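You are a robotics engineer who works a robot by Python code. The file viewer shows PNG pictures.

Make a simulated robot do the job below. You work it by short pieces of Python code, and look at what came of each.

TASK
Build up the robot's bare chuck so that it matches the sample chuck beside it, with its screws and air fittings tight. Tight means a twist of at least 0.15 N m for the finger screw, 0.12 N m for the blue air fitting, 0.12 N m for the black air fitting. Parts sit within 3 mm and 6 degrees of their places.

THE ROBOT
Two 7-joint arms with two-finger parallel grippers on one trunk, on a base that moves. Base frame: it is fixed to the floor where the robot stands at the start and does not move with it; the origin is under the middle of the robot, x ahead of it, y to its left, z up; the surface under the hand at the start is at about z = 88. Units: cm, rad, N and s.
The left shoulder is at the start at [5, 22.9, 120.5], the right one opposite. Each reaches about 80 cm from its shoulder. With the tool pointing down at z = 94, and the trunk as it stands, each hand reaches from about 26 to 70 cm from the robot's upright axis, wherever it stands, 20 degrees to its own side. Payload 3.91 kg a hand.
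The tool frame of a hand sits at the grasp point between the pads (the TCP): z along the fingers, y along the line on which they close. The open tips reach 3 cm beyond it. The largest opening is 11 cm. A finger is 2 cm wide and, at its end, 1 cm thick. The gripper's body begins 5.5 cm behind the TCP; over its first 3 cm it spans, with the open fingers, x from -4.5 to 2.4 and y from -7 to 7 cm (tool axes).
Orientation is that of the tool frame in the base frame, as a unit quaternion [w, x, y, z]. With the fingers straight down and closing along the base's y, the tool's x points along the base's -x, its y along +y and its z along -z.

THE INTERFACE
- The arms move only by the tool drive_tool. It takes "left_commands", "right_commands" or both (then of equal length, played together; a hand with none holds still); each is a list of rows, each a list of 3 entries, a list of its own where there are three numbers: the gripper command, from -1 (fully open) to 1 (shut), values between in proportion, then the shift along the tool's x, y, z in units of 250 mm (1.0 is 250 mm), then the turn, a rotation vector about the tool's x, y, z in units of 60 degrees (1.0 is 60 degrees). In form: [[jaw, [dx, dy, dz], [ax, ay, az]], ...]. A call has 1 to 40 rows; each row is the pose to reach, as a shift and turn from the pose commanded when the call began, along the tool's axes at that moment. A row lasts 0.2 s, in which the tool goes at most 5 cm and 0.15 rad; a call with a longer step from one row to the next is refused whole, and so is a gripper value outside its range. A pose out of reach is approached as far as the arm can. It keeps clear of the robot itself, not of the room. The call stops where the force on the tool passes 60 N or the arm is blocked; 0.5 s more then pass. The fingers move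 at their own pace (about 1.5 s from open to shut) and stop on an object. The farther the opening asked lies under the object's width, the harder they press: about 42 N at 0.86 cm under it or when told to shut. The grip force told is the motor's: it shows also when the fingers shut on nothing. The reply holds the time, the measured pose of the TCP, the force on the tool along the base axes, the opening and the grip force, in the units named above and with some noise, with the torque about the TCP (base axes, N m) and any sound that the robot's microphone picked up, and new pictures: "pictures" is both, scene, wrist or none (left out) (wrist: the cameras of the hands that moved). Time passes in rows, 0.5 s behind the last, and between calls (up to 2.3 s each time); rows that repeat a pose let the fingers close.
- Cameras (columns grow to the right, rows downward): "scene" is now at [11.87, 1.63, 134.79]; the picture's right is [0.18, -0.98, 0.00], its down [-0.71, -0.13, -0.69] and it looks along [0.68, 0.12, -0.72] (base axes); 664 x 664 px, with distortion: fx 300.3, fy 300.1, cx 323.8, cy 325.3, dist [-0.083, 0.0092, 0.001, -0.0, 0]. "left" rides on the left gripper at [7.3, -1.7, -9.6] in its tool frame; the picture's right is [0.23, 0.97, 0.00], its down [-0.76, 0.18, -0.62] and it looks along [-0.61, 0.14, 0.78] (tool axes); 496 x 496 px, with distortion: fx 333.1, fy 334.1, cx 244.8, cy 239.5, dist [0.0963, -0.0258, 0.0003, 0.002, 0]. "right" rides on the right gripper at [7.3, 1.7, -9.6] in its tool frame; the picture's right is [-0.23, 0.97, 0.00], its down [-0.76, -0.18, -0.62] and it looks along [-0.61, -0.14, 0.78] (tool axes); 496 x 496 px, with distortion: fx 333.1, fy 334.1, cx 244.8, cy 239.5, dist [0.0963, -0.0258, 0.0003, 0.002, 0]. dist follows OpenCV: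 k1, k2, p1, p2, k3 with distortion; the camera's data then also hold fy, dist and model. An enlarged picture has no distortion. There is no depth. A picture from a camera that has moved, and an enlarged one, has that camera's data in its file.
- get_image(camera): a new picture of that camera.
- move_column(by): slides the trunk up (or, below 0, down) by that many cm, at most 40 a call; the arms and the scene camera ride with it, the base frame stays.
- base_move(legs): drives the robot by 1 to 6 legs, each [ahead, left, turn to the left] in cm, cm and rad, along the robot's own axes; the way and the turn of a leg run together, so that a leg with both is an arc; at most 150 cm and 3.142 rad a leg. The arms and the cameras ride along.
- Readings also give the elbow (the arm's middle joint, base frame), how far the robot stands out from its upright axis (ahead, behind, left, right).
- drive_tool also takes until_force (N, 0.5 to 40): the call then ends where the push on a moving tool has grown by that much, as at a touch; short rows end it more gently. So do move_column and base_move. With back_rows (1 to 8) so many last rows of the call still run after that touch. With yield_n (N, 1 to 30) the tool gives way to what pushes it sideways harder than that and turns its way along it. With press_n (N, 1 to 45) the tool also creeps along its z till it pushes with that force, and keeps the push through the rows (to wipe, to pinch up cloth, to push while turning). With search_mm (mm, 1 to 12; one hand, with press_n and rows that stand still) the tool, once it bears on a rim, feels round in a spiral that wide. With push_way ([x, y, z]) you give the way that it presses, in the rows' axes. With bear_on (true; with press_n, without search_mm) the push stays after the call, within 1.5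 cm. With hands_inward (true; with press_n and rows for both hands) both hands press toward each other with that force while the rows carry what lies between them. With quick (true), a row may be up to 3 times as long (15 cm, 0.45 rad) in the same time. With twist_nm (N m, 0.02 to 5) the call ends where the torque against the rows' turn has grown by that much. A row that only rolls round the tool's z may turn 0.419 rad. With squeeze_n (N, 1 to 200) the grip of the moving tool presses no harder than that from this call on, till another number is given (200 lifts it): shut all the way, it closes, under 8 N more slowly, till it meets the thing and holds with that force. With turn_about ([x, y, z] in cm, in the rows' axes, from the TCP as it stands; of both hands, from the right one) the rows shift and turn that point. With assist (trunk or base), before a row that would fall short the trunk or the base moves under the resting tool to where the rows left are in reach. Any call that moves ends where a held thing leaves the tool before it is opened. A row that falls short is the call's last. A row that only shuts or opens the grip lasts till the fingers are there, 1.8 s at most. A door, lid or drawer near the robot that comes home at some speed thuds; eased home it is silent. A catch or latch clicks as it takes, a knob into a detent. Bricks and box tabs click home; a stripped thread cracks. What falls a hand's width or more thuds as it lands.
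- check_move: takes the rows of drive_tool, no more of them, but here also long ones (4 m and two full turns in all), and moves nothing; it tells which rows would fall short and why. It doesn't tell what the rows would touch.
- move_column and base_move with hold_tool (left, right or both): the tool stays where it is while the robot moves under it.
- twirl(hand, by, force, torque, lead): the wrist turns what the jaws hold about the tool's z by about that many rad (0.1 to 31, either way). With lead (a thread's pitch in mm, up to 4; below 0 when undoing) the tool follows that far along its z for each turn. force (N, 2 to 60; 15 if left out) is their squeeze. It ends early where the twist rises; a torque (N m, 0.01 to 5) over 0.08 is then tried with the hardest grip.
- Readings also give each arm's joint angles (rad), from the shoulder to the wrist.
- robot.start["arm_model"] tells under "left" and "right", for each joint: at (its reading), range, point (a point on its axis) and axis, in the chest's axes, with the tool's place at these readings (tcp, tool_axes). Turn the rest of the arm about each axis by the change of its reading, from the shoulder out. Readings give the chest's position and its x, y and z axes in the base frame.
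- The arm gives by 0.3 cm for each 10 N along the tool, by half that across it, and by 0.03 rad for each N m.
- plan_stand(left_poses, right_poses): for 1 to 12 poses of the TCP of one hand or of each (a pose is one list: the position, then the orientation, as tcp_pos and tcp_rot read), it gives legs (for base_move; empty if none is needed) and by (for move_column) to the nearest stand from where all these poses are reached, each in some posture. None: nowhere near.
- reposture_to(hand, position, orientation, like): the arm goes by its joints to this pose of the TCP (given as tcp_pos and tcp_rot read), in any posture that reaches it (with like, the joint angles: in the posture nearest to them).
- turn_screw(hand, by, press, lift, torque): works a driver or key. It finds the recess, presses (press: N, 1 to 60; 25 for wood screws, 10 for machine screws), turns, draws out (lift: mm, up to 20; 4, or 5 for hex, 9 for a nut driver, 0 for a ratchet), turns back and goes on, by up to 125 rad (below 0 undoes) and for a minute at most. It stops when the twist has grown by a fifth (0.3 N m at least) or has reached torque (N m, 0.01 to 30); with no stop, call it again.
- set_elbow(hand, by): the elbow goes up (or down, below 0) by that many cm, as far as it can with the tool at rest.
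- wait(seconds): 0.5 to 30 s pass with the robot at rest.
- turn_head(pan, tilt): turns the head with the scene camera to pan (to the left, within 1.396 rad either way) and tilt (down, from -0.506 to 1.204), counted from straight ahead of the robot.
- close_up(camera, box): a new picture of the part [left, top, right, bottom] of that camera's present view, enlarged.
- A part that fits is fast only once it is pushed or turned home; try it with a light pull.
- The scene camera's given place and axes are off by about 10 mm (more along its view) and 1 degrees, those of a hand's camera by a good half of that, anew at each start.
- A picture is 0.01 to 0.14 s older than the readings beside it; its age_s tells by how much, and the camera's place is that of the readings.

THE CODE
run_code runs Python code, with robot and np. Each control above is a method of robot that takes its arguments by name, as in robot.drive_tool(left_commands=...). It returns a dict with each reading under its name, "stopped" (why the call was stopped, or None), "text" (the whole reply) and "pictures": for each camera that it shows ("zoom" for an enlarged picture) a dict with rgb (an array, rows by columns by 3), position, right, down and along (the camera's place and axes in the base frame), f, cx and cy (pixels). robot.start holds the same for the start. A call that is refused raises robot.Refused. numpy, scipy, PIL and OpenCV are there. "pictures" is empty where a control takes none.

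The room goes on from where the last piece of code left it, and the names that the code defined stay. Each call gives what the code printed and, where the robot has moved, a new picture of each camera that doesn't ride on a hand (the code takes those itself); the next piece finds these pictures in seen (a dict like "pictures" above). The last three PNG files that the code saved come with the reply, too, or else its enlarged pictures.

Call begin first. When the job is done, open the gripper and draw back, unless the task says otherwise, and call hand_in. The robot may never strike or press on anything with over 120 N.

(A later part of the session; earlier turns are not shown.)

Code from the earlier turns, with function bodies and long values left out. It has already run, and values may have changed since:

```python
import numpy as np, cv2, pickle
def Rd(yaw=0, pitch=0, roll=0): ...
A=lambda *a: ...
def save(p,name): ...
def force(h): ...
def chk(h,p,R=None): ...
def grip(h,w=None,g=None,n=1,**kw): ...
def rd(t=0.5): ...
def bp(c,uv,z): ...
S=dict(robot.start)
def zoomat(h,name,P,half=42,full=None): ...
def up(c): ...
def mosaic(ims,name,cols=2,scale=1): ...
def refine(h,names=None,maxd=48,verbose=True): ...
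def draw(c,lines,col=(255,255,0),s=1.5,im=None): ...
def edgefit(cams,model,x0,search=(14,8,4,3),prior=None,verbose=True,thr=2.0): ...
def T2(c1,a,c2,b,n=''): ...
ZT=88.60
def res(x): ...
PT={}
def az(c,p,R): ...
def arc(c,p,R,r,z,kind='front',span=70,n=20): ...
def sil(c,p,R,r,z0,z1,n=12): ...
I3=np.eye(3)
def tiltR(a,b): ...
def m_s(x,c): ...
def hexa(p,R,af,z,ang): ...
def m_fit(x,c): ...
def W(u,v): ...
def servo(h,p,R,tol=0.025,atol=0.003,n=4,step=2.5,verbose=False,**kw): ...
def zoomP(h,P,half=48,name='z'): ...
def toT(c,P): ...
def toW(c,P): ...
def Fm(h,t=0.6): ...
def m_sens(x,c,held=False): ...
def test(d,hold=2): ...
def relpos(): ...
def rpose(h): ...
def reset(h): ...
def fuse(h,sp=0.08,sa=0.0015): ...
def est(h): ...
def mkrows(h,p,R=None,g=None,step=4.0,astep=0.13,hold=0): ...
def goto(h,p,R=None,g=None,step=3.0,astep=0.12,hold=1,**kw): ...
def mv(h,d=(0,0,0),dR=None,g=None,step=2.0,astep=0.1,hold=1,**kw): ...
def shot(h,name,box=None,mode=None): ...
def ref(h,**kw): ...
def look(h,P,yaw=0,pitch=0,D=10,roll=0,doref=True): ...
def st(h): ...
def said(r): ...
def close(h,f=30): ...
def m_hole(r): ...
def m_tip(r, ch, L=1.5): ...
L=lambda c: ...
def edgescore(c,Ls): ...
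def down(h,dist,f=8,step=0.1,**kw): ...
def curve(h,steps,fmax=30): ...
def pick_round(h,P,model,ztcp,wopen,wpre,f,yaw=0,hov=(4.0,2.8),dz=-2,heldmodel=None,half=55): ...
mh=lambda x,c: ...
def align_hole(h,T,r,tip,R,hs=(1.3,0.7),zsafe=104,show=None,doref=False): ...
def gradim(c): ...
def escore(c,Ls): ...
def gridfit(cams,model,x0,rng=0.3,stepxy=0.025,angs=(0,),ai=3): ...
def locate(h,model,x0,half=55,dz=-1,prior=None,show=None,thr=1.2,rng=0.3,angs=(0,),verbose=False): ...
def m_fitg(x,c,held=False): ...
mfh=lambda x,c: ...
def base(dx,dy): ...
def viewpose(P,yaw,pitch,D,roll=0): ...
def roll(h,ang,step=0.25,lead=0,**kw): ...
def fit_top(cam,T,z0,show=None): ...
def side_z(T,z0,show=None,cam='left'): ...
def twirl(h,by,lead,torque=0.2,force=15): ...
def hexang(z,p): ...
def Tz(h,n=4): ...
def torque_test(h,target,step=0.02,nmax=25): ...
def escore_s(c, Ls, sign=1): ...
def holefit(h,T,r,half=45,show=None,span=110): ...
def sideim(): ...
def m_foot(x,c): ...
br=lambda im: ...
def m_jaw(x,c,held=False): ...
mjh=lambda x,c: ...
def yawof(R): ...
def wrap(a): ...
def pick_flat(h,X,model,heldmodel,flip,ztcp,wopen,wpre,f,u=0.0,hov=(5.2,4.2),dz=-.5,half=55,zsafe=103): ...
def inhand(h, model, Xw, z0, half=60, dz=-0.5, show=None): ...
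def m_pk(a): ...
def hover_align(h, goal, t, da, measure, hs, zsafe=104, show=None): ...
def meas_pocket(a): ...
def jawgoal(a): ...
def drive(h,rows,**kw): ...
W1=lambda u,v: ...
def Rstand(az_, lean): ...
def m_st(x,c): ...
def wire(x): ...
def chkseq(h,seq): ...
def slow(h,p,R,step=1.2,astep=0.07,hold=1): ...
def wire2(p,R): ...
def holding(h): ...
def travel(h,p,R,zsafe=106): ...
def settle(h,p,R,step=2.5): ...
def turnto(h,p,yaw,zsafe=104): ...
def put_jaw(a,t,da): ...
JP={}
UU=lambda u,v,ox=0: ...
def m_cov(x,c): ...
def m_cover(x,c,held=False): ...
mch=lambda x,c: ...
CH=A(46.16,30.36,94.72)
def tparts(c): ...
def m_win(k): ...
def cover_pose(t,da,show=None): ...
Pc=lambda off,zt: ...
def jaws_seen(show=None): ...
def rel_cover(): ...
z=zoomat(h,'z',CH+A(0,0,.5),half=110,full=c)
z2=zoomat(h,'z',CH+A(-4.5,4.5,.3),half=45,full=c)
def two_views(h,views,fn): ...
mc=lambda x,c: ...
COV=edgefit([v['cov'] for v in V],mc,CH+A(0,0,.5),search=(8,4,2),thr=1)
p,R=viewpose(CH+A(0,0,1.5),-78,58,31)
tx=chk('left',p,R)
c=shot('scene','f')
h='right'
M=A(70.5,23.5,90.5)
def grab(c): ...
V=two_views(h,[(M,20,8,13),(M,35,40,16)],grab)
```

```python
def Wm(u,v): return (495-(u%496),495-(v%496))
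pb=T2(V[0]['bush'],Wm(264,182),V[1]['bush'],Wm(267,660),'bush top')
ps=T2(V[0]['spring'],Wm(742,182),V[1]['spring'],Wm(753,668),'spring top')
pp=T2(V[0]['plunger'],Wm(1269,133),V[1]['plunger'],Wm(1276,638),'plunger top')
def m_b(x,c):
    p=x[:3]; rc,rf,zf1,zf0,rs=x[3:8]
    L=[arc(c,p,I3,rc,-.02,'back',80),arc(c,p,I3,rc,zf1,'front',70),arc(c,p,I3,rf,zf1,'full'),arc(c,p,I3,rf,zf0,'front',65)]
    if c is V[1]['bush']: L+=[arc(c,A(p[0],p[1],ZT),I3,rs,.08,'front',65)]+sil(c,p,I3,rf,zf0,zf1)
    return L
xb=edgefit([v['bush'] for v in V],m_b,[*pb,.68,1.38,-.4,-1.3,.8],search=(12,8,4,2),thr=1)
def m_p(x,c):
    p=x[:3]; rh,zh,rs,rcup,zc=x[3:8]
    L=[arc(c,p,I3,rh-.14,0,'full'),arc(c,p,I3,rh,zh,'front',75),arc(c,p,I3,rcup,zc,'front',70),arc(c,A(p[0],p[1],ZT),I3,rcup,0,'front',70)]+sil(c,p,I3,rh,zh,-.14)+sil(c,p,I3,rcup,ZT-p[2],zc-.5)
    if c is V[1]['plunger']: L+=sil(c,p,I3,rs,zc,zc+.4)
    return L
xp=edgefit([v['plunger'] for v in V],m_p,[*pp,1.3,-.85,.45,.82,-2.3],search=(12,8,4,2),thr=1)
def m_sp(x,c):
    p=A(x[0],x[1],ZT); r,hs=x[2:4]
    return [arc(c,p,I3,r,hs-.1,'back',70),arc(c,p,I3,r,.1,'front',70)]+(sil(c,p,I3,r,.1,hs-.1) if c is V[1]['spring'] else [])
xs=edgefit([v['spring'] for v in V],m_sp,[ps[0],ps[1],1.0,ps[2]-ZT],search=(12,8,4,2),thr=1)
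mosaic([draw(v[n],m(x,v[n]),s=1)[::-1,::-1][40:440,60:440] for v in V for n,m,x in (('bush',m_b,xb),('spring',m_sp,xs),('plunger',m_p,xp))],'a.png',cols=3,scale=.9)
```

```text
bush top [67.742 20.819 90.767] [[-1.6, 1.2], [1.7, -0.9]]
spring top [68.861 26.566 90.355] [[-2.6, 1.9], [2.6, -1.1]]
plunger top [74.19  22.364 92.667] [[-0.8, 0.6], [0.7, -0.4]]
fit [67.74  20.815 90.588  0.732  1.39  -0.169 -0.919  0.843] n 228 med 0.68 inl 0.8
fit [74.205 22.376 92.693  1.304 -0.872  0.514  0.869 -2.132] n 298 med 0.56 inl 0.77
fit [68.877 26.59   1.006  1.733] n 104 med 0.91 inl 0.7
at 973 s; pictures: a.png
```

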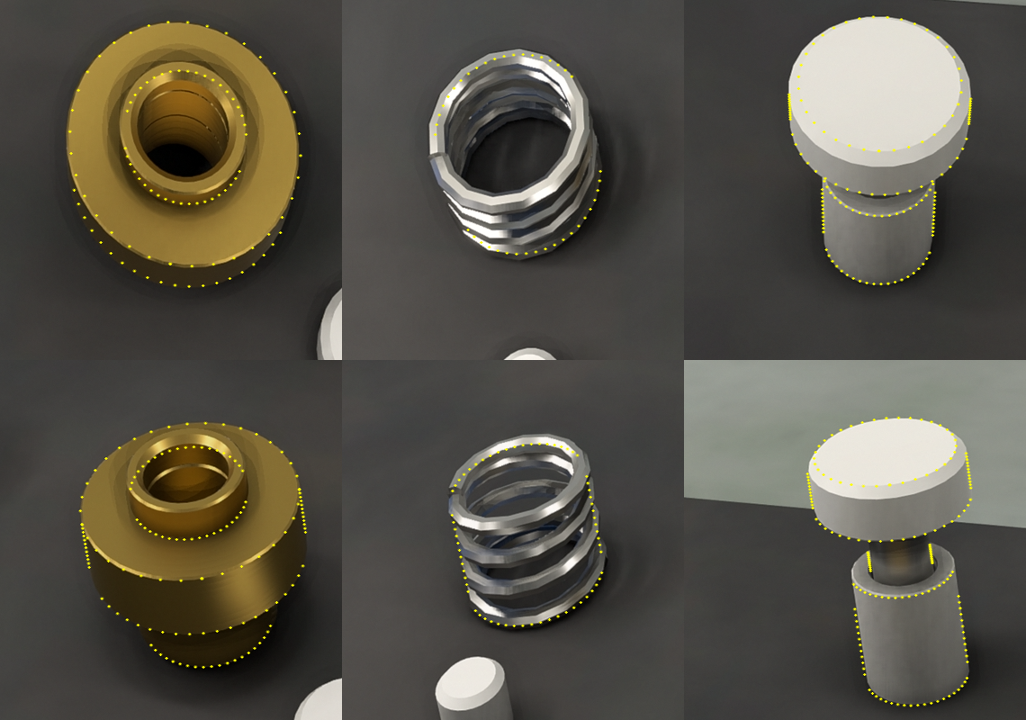

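```python
goto(h,A(63,19,104),Rd(10,5))
def m_bush(x,c,held=False):
    p=x[:3]   # flange top centre
    L=[arc(c,p,I3,1.385,0,'front',40 if held else 80),arc(c,p,I3,1.39,-.77,'front',40 if held else 60),arc(c,p,I3,.71,.37,'back',80),arc(c,p,I3,1.385,0,'back',35 if held else 80)]
    return L
mbh=lambda x,c:m_bush(x,c,True)
t,ims=pick_round(h,A(67.74,20.81,90.42),m_bush,92.72,4.0,3.3,200,yaw=0,hov=(5.6,4.4),dz=-.3,heldmodel=mbh)
mv(h,(0,0,1.0),step=.25); rd(2)
x,z=locate(h,mbh,toW(shot(h,'f'),t),half=60,dz=-.3,prior=[1,1,.003],show=ims); t=toT(z,x); print(t)
mosaic(ims[1:],'a.png',cols=3,scale=0.7)
```

```text
part at [67.735 20.899 90.452] spread [0.005 0.04  0.062]
in tool [ 0.067 -0.05   2.259]
in tool [-0.036 -0.026  2.258]
right est [67.7  20.88 92.71] read [67.74, 20.72, 92.7] yaw 0.0 z [ 0. -0. -1.] F [ 0.5  0.4 -0.1] T [0.01, 0.0, -0.04] w 2.69 gf 42.1 q7 -2.316
[-0.03901728 -0.01175749  2.25710017]
at 987 s; pictures: scene, a.png
```

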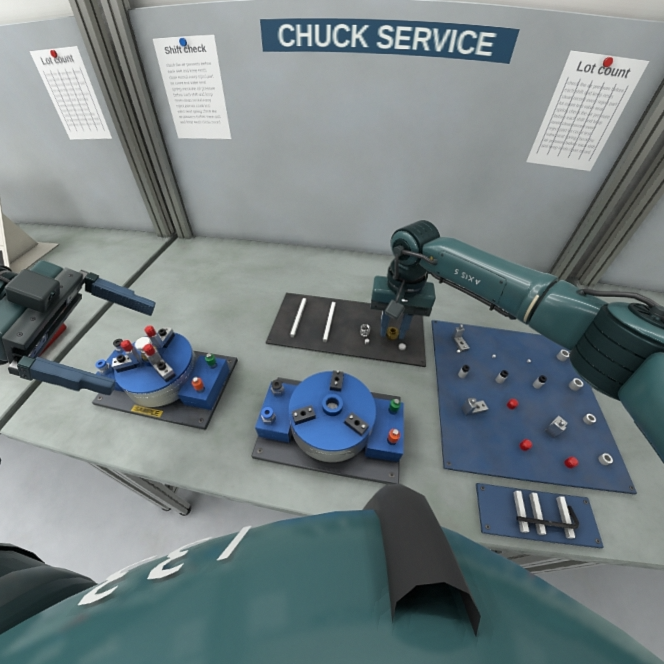

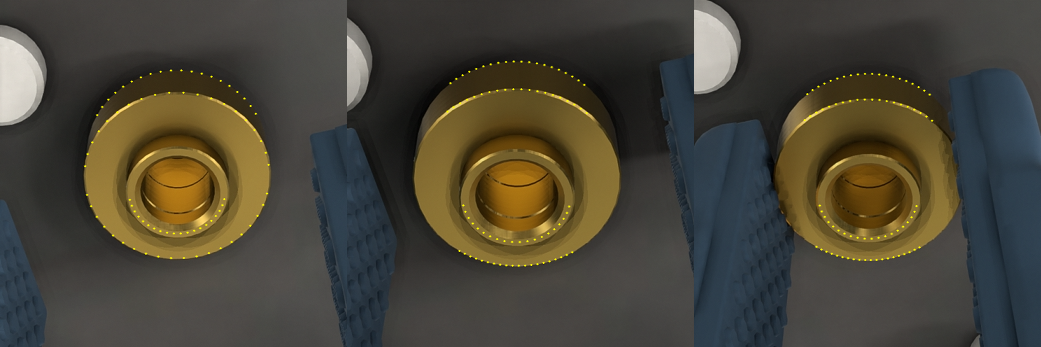

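```python
BO=A(COV[0],COV[1],96.41)
def align2(h,T,fitfn,tip,R,hs,zsafe,show):
    travel(h,T+A(0,0,hs[0]+.3)-R@tip,R,zsafe=zsafe); ds=[]; Tm=T.copy()
    for hh in hs:
        settle(h,Tm+A(0,0,hh)-R@tip,R)
        x,z=fitfn(Tm,show); ds.append(A(x[0],x[1],T[2])); Tm=np.mean(ds,0); print('seen at',(x[:3]-T).round(3),'score %.2f'%z['score'])
    return Tm
m_boss=lambda x,c:[arc(c,x[:3],I3,.94,0,'front',85,24),arc(c,x[:3],I3,.84,-.1,'front',85,24),arc(c,x[:3],I3,1.6,-1.2,'front',70,30),arc(c,x[:3],I3,1.58,0,'front',80,30)]
fb=lambda T,show:locate(h,m_boss,T,half=55,dz=.3,prior=[1,1,.001],show=show,thr=.6)
tip=t+A(0,0,1.8); R=Rd(0); ims=[]
Tm=align2(h,BO,fb,tip,R,(2.8,2.3,1.8),103.5,ims)
goto(h,Tm+A(0,0,.35)-R@tip,R,step=.7,hold=2); zl=zoomat('left','zl',BO+A(0,0,.6),half=42)
mosaic([br(ims[0]),br(ims[-1]),br(up(zl))],'a.png',cols=3,scale=.85)
```

```text
seen at [0.066 0.11  0.   ] score 0.68
seen at [ 0.154 -0.005  0.   ] score 0.65
seen at [0.137 0.063 0.   ] score 0.64
at 997 s; pictures: scene, a.png
```

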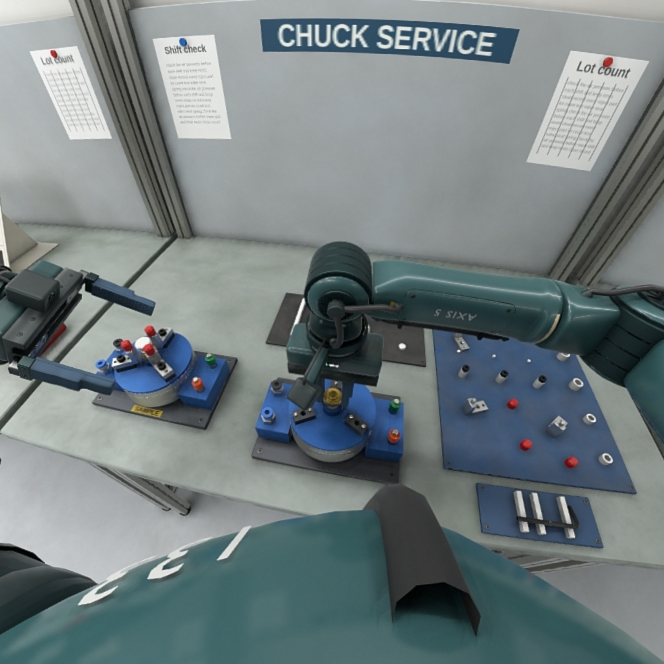

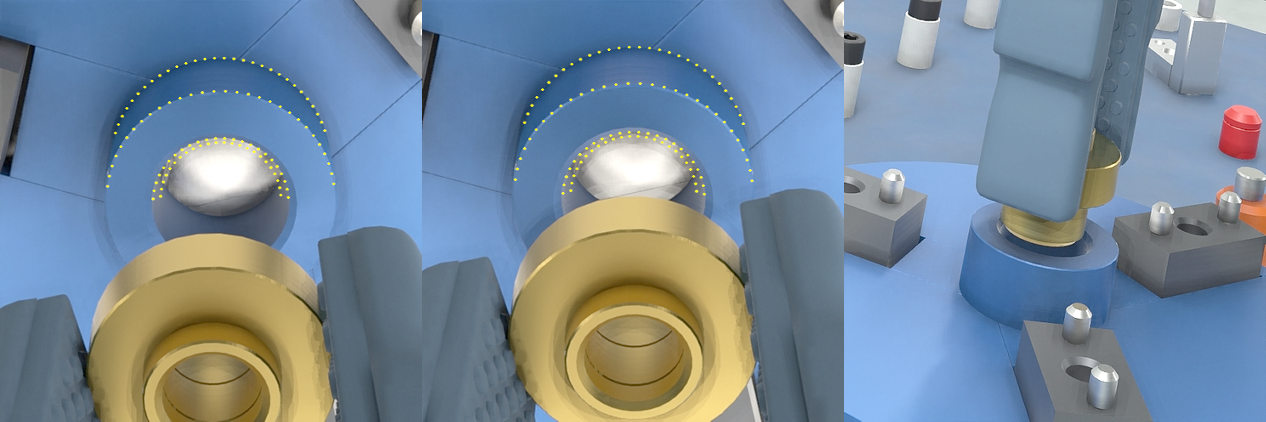

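```python
down(h,1.8,f=8); print('flange top %.2f'%(rpose(h)[0][2]-t[2]))
zl=zoomat('left','zl',BO+A(0,0,.6),half=42); z=zoomP(h,BO+A(0,0,.6),55); mosaic([br(z['rgb']),br(up(zl))],'a.png',scale=.8)
```

```text
>> stopped in row 16 (right hand): the force on the tool changed by as much as was asked; the commanded pose now lies on the row's line, as far along as the tool got
down: went 1.05 z 99.77 xy [46.13 30.34] F [ 0.3 -0.2  0.4] T [0.01, -0.03, -0.02] w 2.64
flange top 97.51
at 1001 s; pictures: scene, a.png
```

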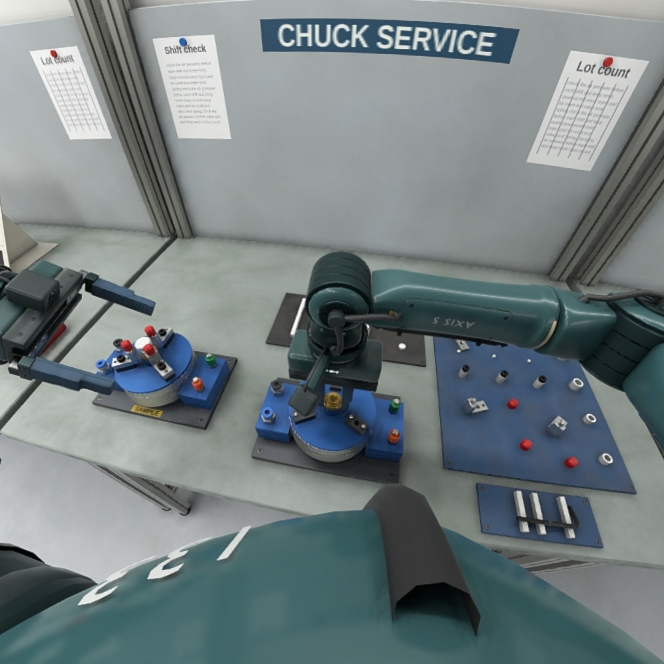

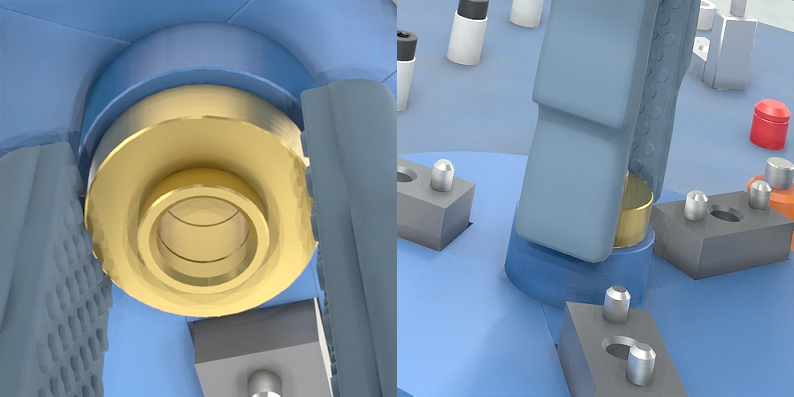

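```python
def lz(P,half=42): return br(up(zoomat('left','zl',P,half=half)))
curve(h,[-.15]*10,fmax=22); i1=lz(BO+A(0,0,.6))
curve(h,[.25]*3+[.12]*6,fmax=30); i2=lz(BO+A(0,0,.6))
mosaic([i1[150:420,100:400],i2[150:420,100:400]],'a.png',scale=2)
```

```text
99.78:2.5 99.77:7.1 99.77:9.3 99.78:14.0 99.67:15.9 99.67:20.7 99.71:22.1
99.71:17.8 99.70:12.7 99.62:6.2 99.76:2.2 99.76:-0.2 99.76:-0.6 99.92:-0.3 100.03:-0.6 100.12:-0.4
at 1017 s; pictures: scene, a.png
```

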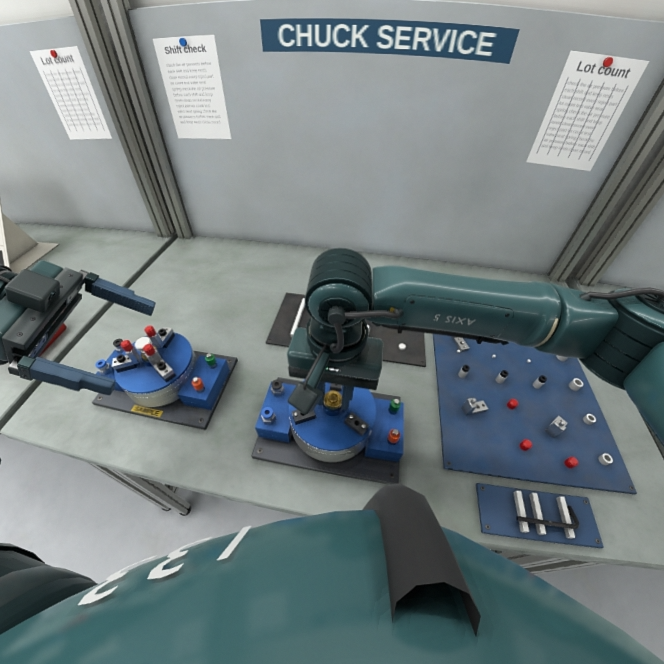

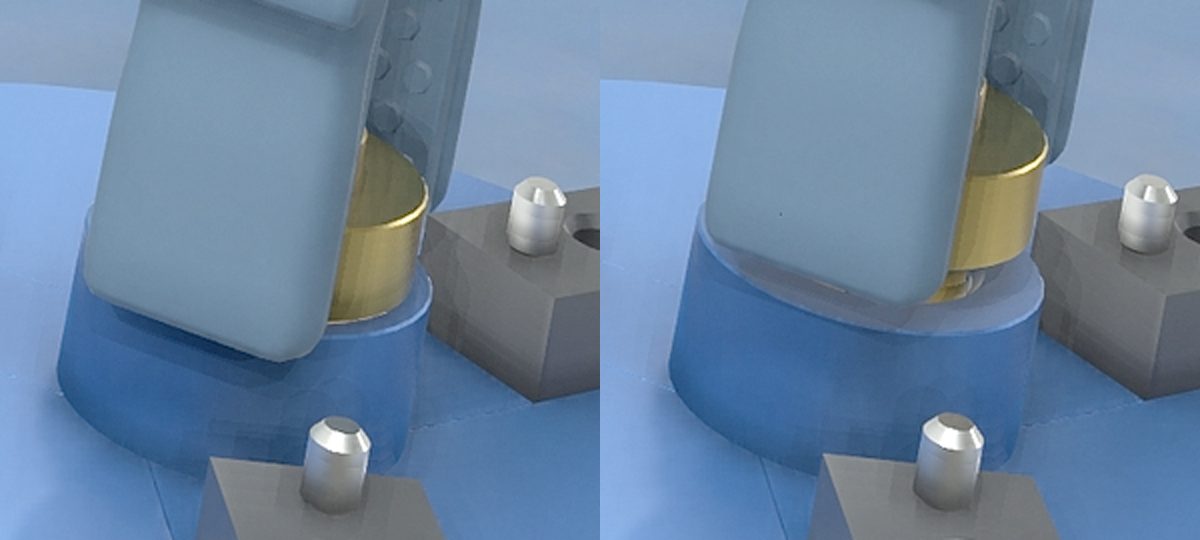

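```python
down(h,1.0,f=6); grip(h,3.4); rd(); reset(h); mv(h,(0,0,4),step=1.0); grip(h,11)
look(h,BO+A(0,0,1),20,10,D=12); z=zoomP(h,BO+A(0,0,.4),50); ref('left'); zl=zoomat('left','zl',BO+A(0,0,.4),half=42)
mb2=lambda x,c:m_bush(x,c)[:2]+m_bush(x,c)[3:]+[arc(c,A(x[0],x[1],x[3]),I3,1.6,-1.2,'front',50),arc(c,A(x[0],x[1],x[3]),I3,1.58,0,'front',60)]
x=edgefit([z,zl],mb2,[*(BO+A(0,0,.8)),96.41],search=(8,4,2),thr=.8); BU=x[:3]
mosaic([br(draw(q,mb2(x,q),s=1))[::-1,::-1] for q in (z,zl)],'a.png')
```

```text
>> stopped in row 9 (right hand): the force on the tool changed by as much as was asked; the commanded pose now lies on the row's line, as far along as the tool got
down: went 0.52 z 99.60 xy [46.2  30.33] F [ 0.1 -0.3  0.3] T [0.01, 0.0, -0.02] w 2.63
refine right ['c1', 'c2'] shift [-0.027 -0.025  0.014] res 0.006
no marks
fit [46.177 30.313 97.356 96.409] n 171 med 0.54 inl 0.81
at 1026 s; pictures: scene, a.png
```

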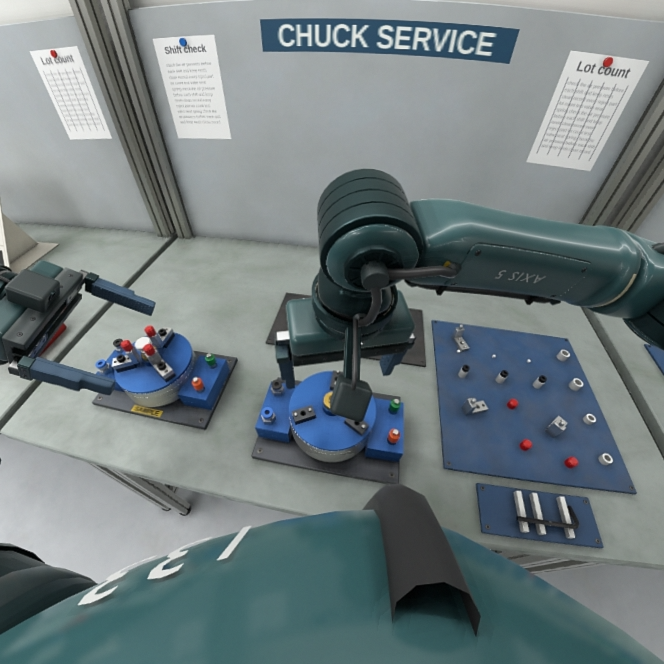

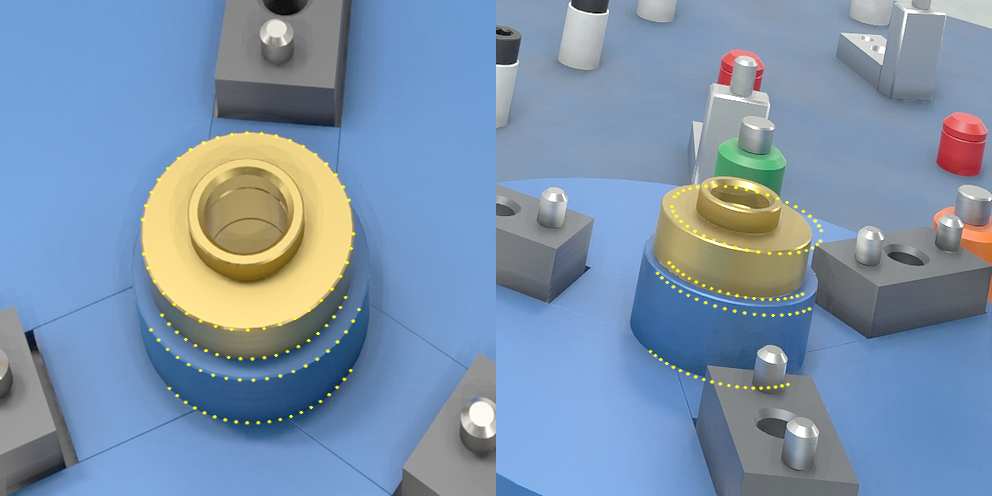

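```python
def m_spr(x,c,held=False):
    p=x[:3]  # centre of the spring's foot
    return [arc(c,p,I3,1.0,.1,'front',45 if held else 75),arc(c,p,I3,1.0,1.78,'back',45 if held else 80),arc(c,p,I3,.8,1.72,'front',60)]+([] if held else sil(c,p,I3,1.0,.2,1.7))
msh=lambda x,c:m_spr(x,c,True)
P=A(68.87,26.6,ZT); R=Rd(0); grip(h,3.3); travel(h,P+A(0,0,7),R,zsafe=104); ims=[]; xs=[]
for d in (6.5,5.6):
    settle(h,P+A(0,0,d),R); x,z=locate(h,m_spr,P,half=50,dz=1,prior=[1,1,.001],show=ims); xs.append(x); print(x.round(3),z['score'])
mosaic(ims,'a.png')
```

```text
[68.805 26.788 88.6  ] 0.7551076220646609
[68.846 26.511 88.6  ] 0.7316099445889565
at 1033 s; pictures: scene, a.png
```

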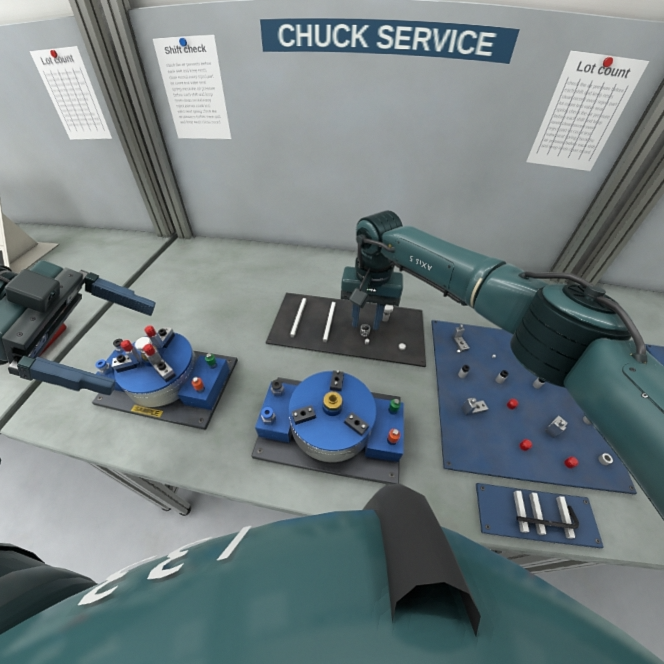

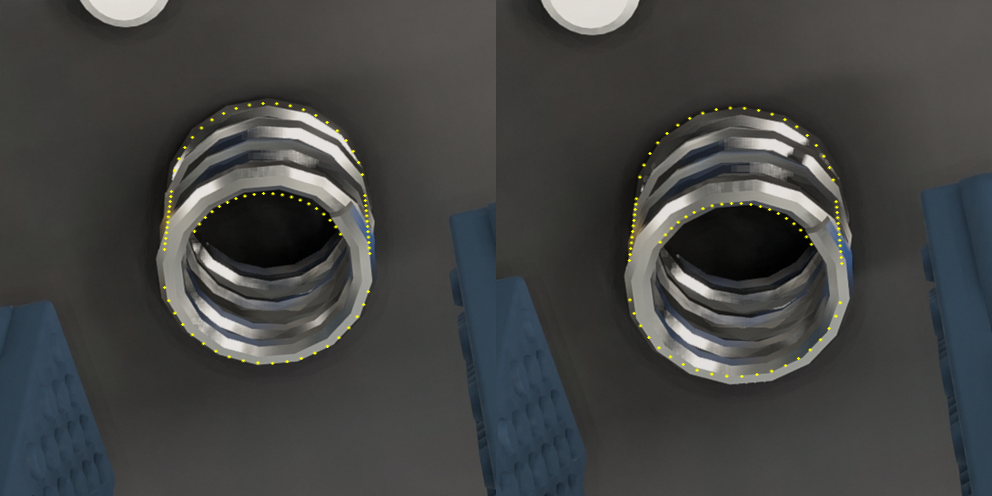

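```python
def m_spr(x,c,held=False):
    p=x[:3]
    return [arc(c,p,I3,1.04,.1,'front',45 if held else 75),arc(c,p,I3,1.04,1.8,'back',45 if held else 80),arc(c,p,I3,.8,1.72,'front',60)]+([] if held else sil(c,p,I3,1.04,.2,1.7))
Pm=np.mean(xs,0); r=goto(h,A(Pm[0],Pm[1],92.05),R,step=.5,hold=2,until_force=5); assert not r['stopped']
for i in range(3):
    x,z=locate(h,m_spr,Pm,half=55,dz=1,prior=[1,1,.001]); t=toT(z,x); print(t.round(3))
    if np.hypot(t[0],t[1])<.08: break
    d=x-z['tp']; mv(h,(.7*d[0],.7*d[1],0),hold=2); Pm=x
grip(h,2.6); close(h,25); st(h); mv(h,(0,0,1.0),step=.25); rd(1); ims=[]
x,z=locate(h,msh,toW(shot(h,'f'),t),half=55,dz=1,prior=[1,1,.001],show=ims); t=toT(z,x); print(t)
mosaic(ims,'a.png',cols=1)
```

```text
[ 0.012 -0.108  3.429]
[-0.049  0.04   3.429]
right est [68.83 26.62 92.03] read [68.73, 26.56, 92.08] yaw 0.0 z [-0.    -0.001 -1.   ] F [-0.3  0.2  0.3] T [-0.01, -0.03, 0.01] w 2.02 gf 23.7 q7 -2.382
[-0.06807882  0.00668601  3.42870348]
at 1040 s; pictures: scene, a.png
```

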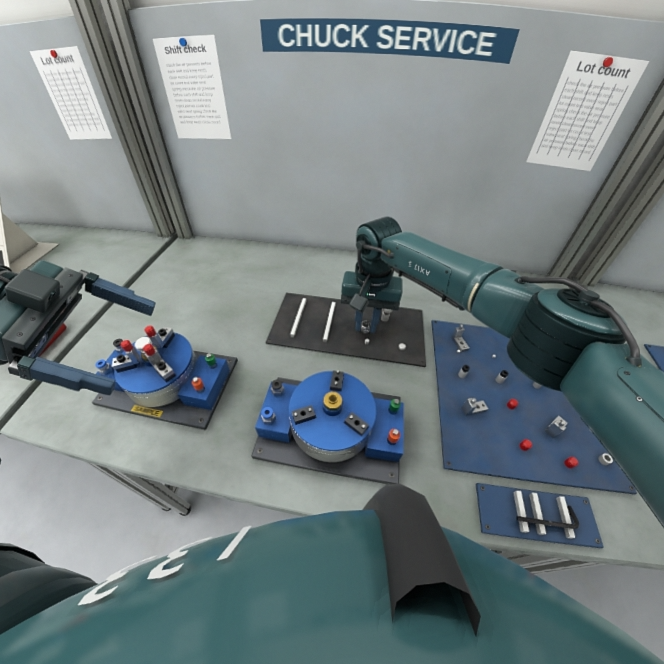

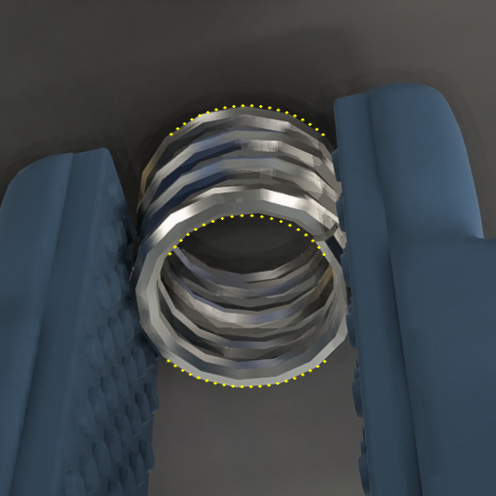

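```python
BU=A(BU[0],BU[1],97.21)
m_bu=lambda x,c:[arc(c,x[:3],I3,1.385,0,'front',90,30),arc(c,x[:3],I3,1.39,-.77,'front',70),arc(c,x[:3],I3,.72,0,'front',70),arc(c,x[:3],I3,.71,.37,'front',70)]
fbu=lambda T,show:locate(h,m_bu,T,half=55,dz=.5,prior=[1,1,.001],show=show,thr=.8)
tip=t.copy(); R=Rd(0); ims=[]
Tm=align2(h,BU,fbu,tip,R,(2.8,2.3,1.8),104,ims)
goto(h,Tm+A(0,0,.75)-R@tip,R,step=.6,hold=2)
mosaic([ims[-1],zoomP(h,BU+A(0,0,.5),55),lz(BU+A(0,0,.6))],'a.png',cols=3,scale=.9)
```

```text
seen at [0.141 0.144 0.   ] score 0.74
seen at [0.141 0.073 0.   ] score 0.76
seen at [0.135 0.048 0.   ] score 0.75
at 1050 s; pictures: scene, a.png
```

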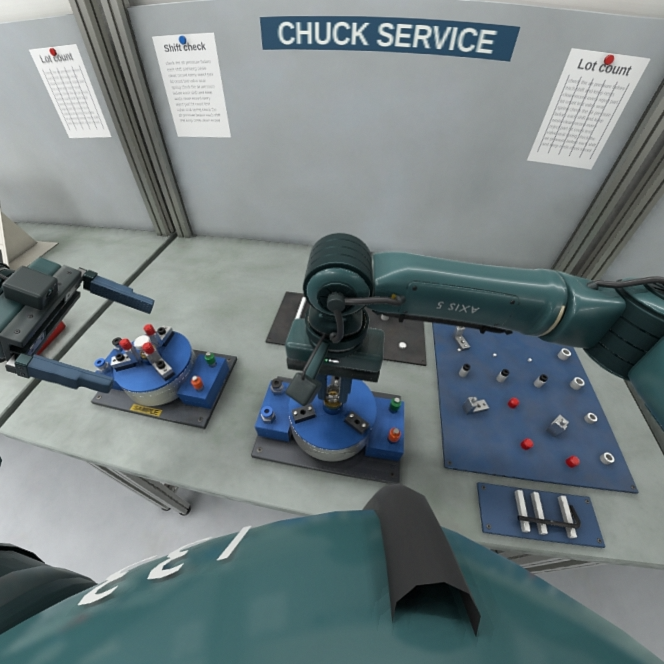

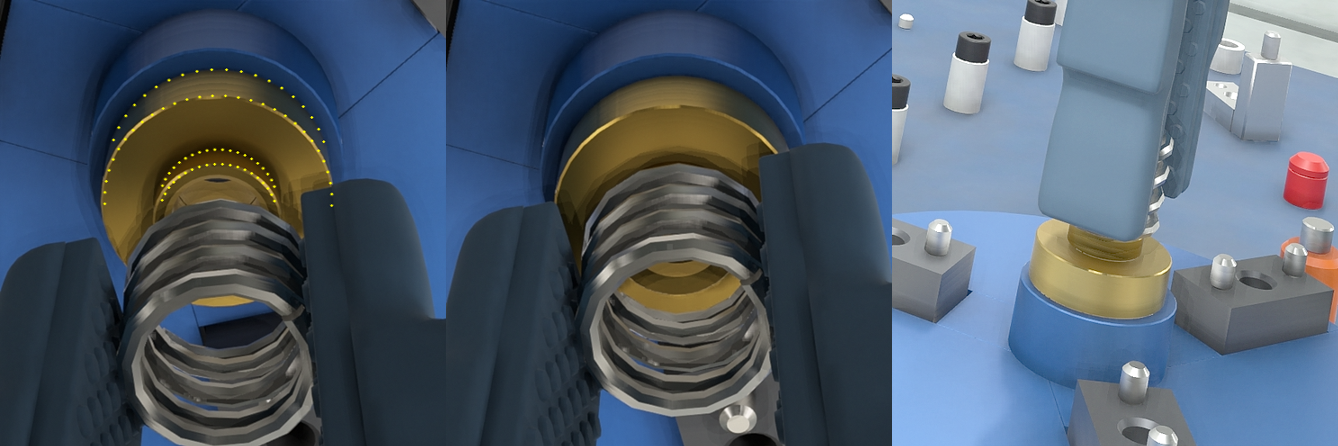

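```python
down(h,1.3,f=4,step=.06); print('spring foot %.2f'%(rpose(h)[0][2]-t[2]))
mosaic([zoomP(h,BU+A(0,0,.5),55),lz(BU+A(0,0,.6))],'a.png',scale=.9)
```

```text
>> stopped in row 9 (right hand): the force on the tool changed by as much as was asked; the commanded pose now lies on the row's line, as far along as the tool got
down: went 0.13 z 101.19 xy [46.32 30.54] F [-0.9  0.   0.3] T [-0.01, 0.05, 0.03] w 2.01
spring foot 97.76
at 1053 s; pictures: scene, a.png
```

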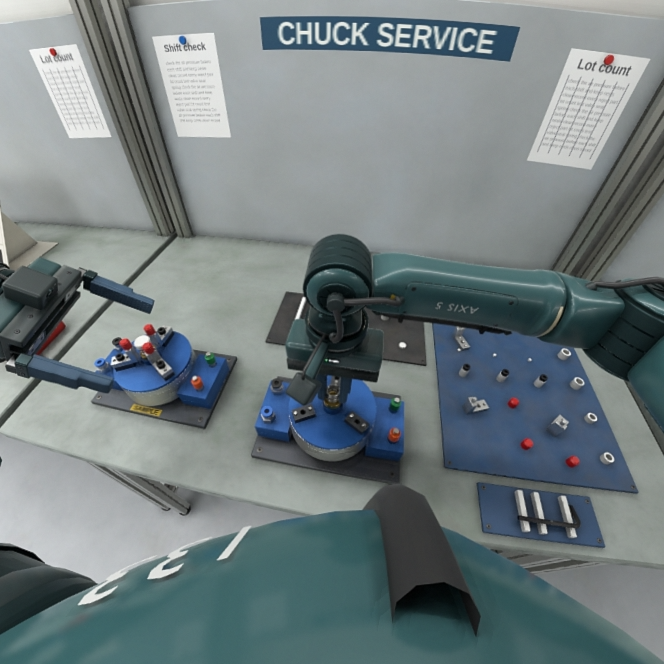

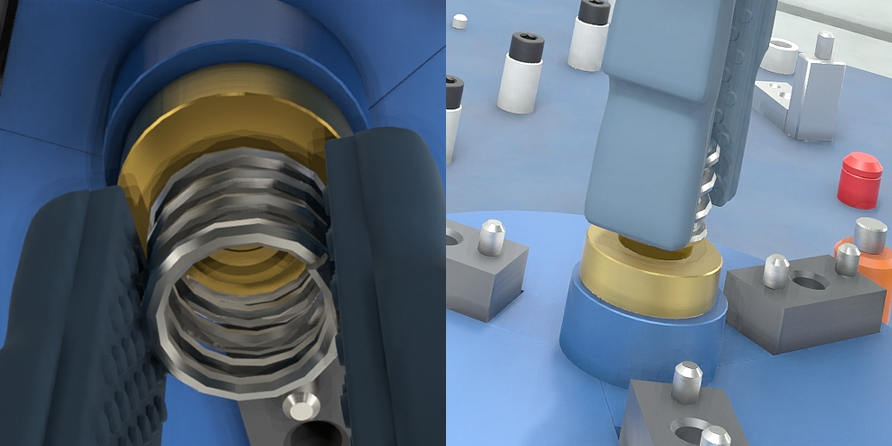

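```python
m_bu2=lambda x,c:[arc(c,x[:3],I3,1.385,0,'front',70,30),arc(c,x[:3],I3,1.39,-.77,'front',55)]
for i in range(4):
    p,Re=est(h); foot=p+Re@t
    x,z=locate(h,m_bu2,foot+A(0,0,-.42),half=55,dz=.5,prior=[1,1,.0005],thr=.8); d=x-foot; print('bush - spring',d.round(3))
    mv(h,(d[0],d[1],.08),hold=2); down(h,.9,f=4,step=.05); zf=rpose(h)[0][2]-t[2]; print('spring foot %.2f'%zf)
    if zf<97.55: break
mosaic([zoomP(h,BU+A(0,0,.5),55),lz(BU+A(0,0,.6))],'a.png',scale=.9)
```

```text
bush - spring [-0.05  -0.055 -0.42 ]
  >> stopped in row 14 (right hand): the force on the tool changed by as much as was asked; the commanded pose now lies on the row's line, as far along as the tool got
down: went 0.37 z 100.88 xy [46.13 30.42] F [-0.1 -0.2  0.4] T [0.01, -0.01, 0.0] w 2.01
spring foot 97.45
at 1057 s; pictures: scene, a.png
```

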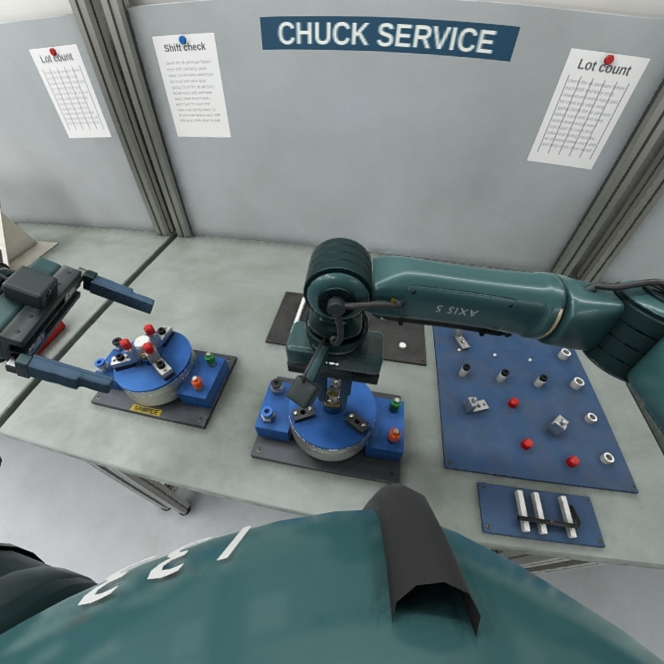

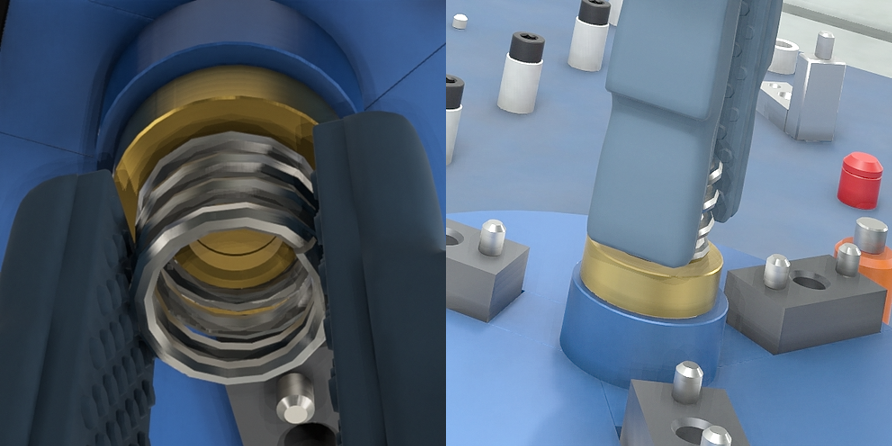

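```python
grip(h,2.9); rd(); reset(h); mv(h,(0,0,4),step=1.0); side=lz(BU+A(0,0,.6))
def m_plg(x,c,held=False):
    p=x[:3]
    return [arc(c,p,I3,1.15,0,'front',80),arc(c,p,I3,1.3,-.87,'front',40 if held else 75),arc(c,p,I3,1.3,-.15,'back',35 if held else 80),arc(c,p,I3,1.3,-.15,'front',40 if held else 75)]
mph=lambda x,c:m_plg(x,c,True)
print(chk(h,A(74.2,22.37,104),Rd(0)),chk(h,A(74.2,22.37,94.5),Rd(0)))
save(side,'b.png')
```

```text
every row is in reach right hand would fall short: row 8 (row 8: the arm is stretched; short by 0.9 cm and 0.0 rad; the last pose is in reach with the trunk moved by -10.0 cm; with assist the robot looks for a place from which the rows are in reach)
at 1060 s; pictures: scene, b.png
```

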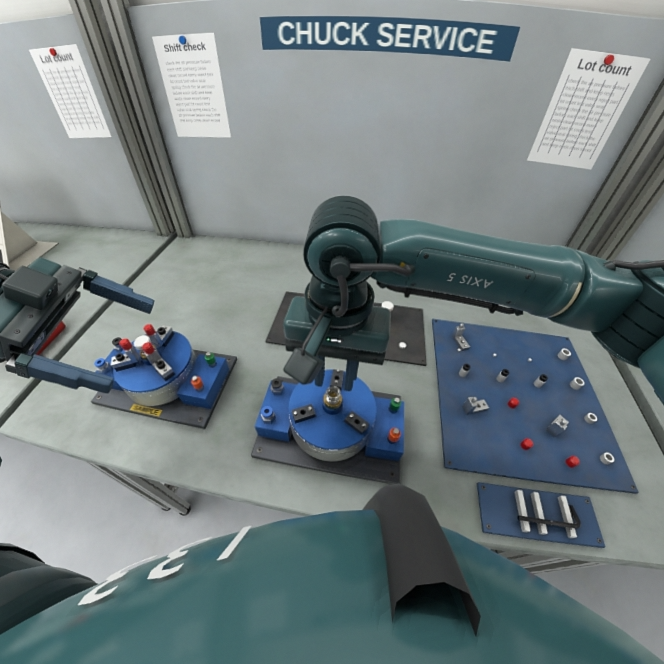

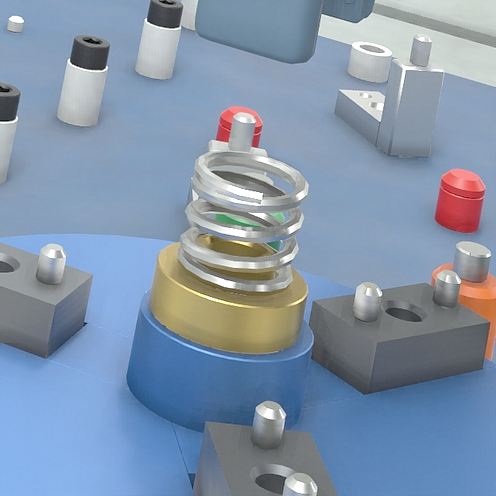

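```python
R=Rd(0,15); P=A(74.2,22.37,92.69); gp=lambda P,up_:P+A(0,0,-.45+up_)-R[:,2]*2.3
grip(h,3.9); travel(h,gp(P,3.5),R,zsafe=105); ims=[]; xs=[]
for d in (3.2,2.2):
    settle(h,gp(P,d),R); x,z=locate(h,m_plg,P,half=55,dz=-.8,prior=[1,1,.001],show=ims); xs.append(x); print(x.round(3),'%.2f'%z['score'])
Pm=np.mean(xs,0); r=goto(h,gp(Pm,0),R,step=.5,hold=2,until_force=5); assert not r['stopped']
for i in range(3):
    x,z=locate(h,m_plg,Pm,half=55,dz=-.8,prior=[1,1,.001]); d=x-Pm; dd=gp(x,0)-z['tp']; print(dd.round(3))
    if np.hypot(dd[0],dd[1])<.08: break
    mv(h,(.7*dd[0],.7*dd[1],0),hold=2); Pm=x
t=toT(z,x); grip(h,3.1); close(h,200); st(h); mv(h,(0,0,2.6),step=.3,until_force=10); rd(1)
x,z=locate(h,mph,toW(shot(h,'f'),t),half=65,dz=-1.5,prior=[1,1,.001],show=ims); t=toT(z,x); print(t)
mosaic([ims[1],ims[2]],'a.png')
```

```text
[74.305 22.435 92.69 ] 0.73
[74.237 22.596 92.69 ] 0.72
[-0.064  0.063  0.007]
[-0.016  0.088  0.008]
[-0.001 -0.027  0.008]
right est [73.63 22.58 94.45] read [73.71, 22.23, 94.37] yaw -0.0 z [ 0.259  0.001 -0.966] F [0.7 0.7 0.3] T [-0.02, -0.03, -0.01] w 2.46 gf 42.0 q7 -2.292
[-0.11404417 -0.01105383  1.85690079]
at 1073 s; pictures: scene, a.png
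```

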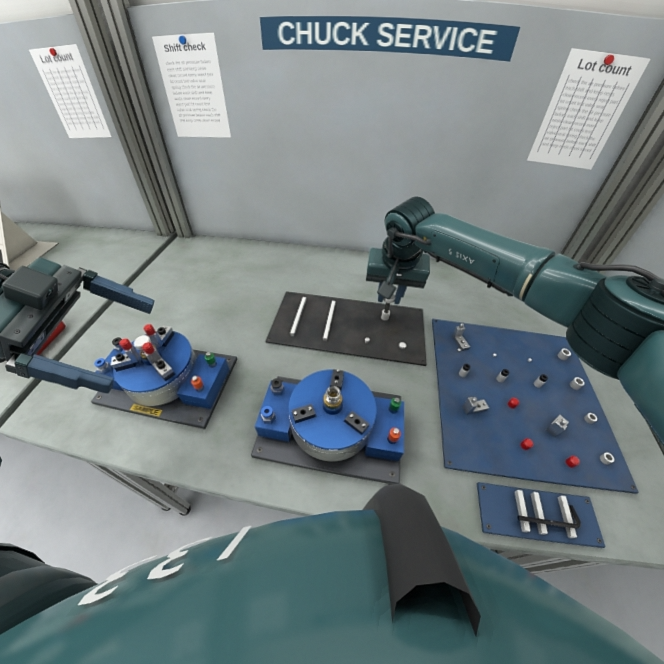

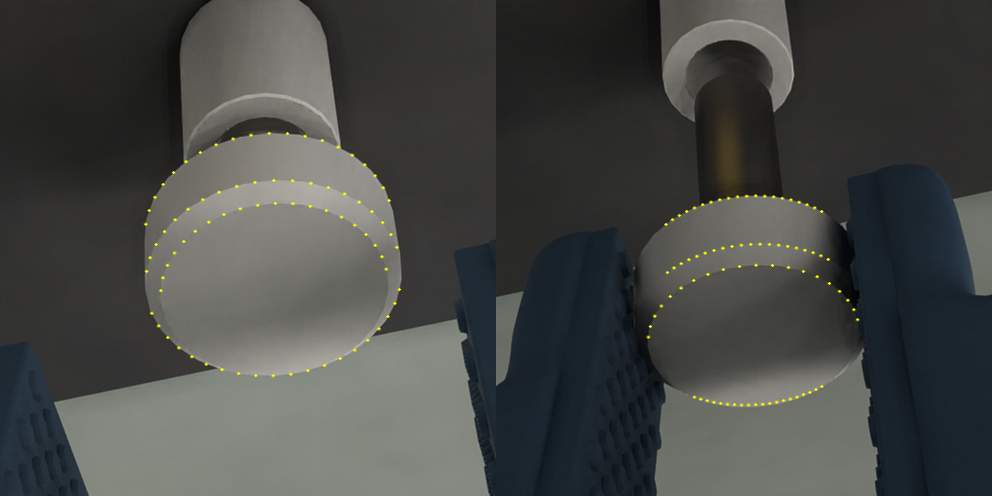

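```python
def align3(h,T,fitfn,tip,R,hs,zsafe,show,useref=True):
    travel(h,T+A(0,0,hs[0]+.3)-R@tip,R,zsafe=zsafe); ds=[]; Tm=T.copy()
    for hh in hs:
        settle(h,Tm+A(0,0,hh)-R@tip,R)
        n=refine(h,verbose=False) if useref else 0
        x,z=fitfn(T if n else Tm,show); d=x[:3]-toW(z,tip); p,Re=est(h); q=p+Re@tip+d
        if n<1: q[2]=Tm[2]
        ds.append(q); Tm=np.mean(ds,0); print('marks',n,'seen',(x[:3]-T).round(3),'in arm frame',(q-T).round(3),'score %.2f'%z['score'])
    return Tm
tip=t+R.T@A(0,0,-4.1); ims=[]
m_bu3=lambda x,c:[arc(c,x[:3],I3,1.385,0,'front',80,30),arc(c,x[:3],I3,1.39,-.77,'front',70)]
fbu=lambda T,show:locate(h,m_bu3,T,half=60,dz=1.5,prior=[1,1,.001],show=show,thr=.8)
Tm=align3(h,BU,fbu,tip,R,(3.2,2.4,1.6),106.5,ims)
goto(h,Tm+A(0,0,.8)-R@tip,R,step=.4,hold=2,until_force=3)
mosaic([ims[-1],zoomP(h,BU+A(0,0,1.5),55),lz(BU+A(0,0,1.6))],'a.png',cols=3,scale=.9)
```

```text
marks 2 seen [0.182 0.069 0.   ] in arm frame [0.213 0.026 0.113] score 0.82
marks 2 seen [0.171 0.052 0.   ] in arm frame [0.209 0.041 0.108] score 0.80
marks 2 seen [0.199 0.016 0.   ] in arm frame [0.251 0.083 0.114] score 0.78
at 1085 s; pictures: scene, a.png
```

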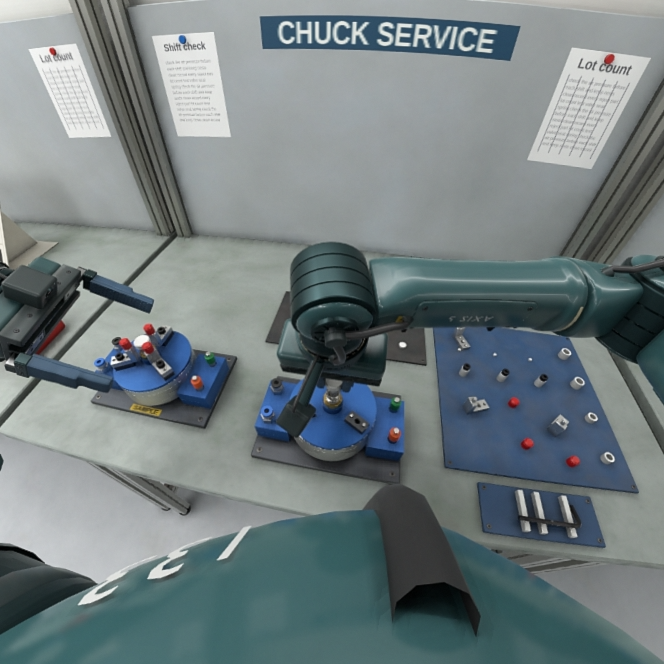

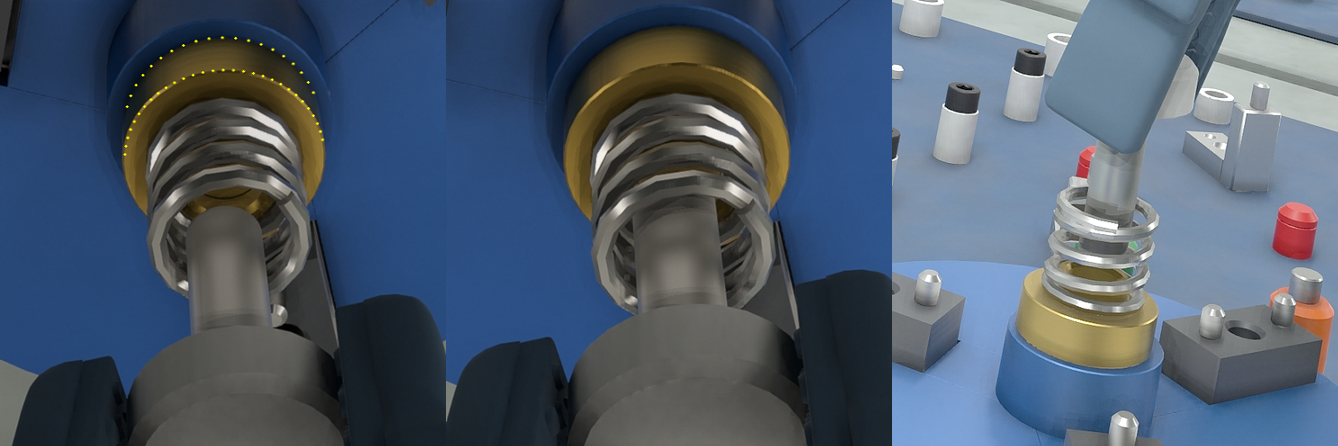

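```python
down(h,2.4,f=4,step=.07); p,Re=rpose(h); print('plunger top %.2f'%((p+Re@t)[2]))
mosaic([zoomP(h,BU+A(0,0,1.5),55),lz(BU+A(0,0,1.6))],'a.png',scale=.9)
```

```text
>> stopped in row 32 (right hand): the force on the tool changed by as much as was asked; the commanded pose now lies on the row's line, as far along as the tool got
down: went 2.15 z 101.82 xy [45.88 30.38] F [-0.4  0.3  0.4] T [0.03, 0.0, -0.01] w 2.46
plunger top 100.06
at 1093 s; pictures: scene, a.png
```

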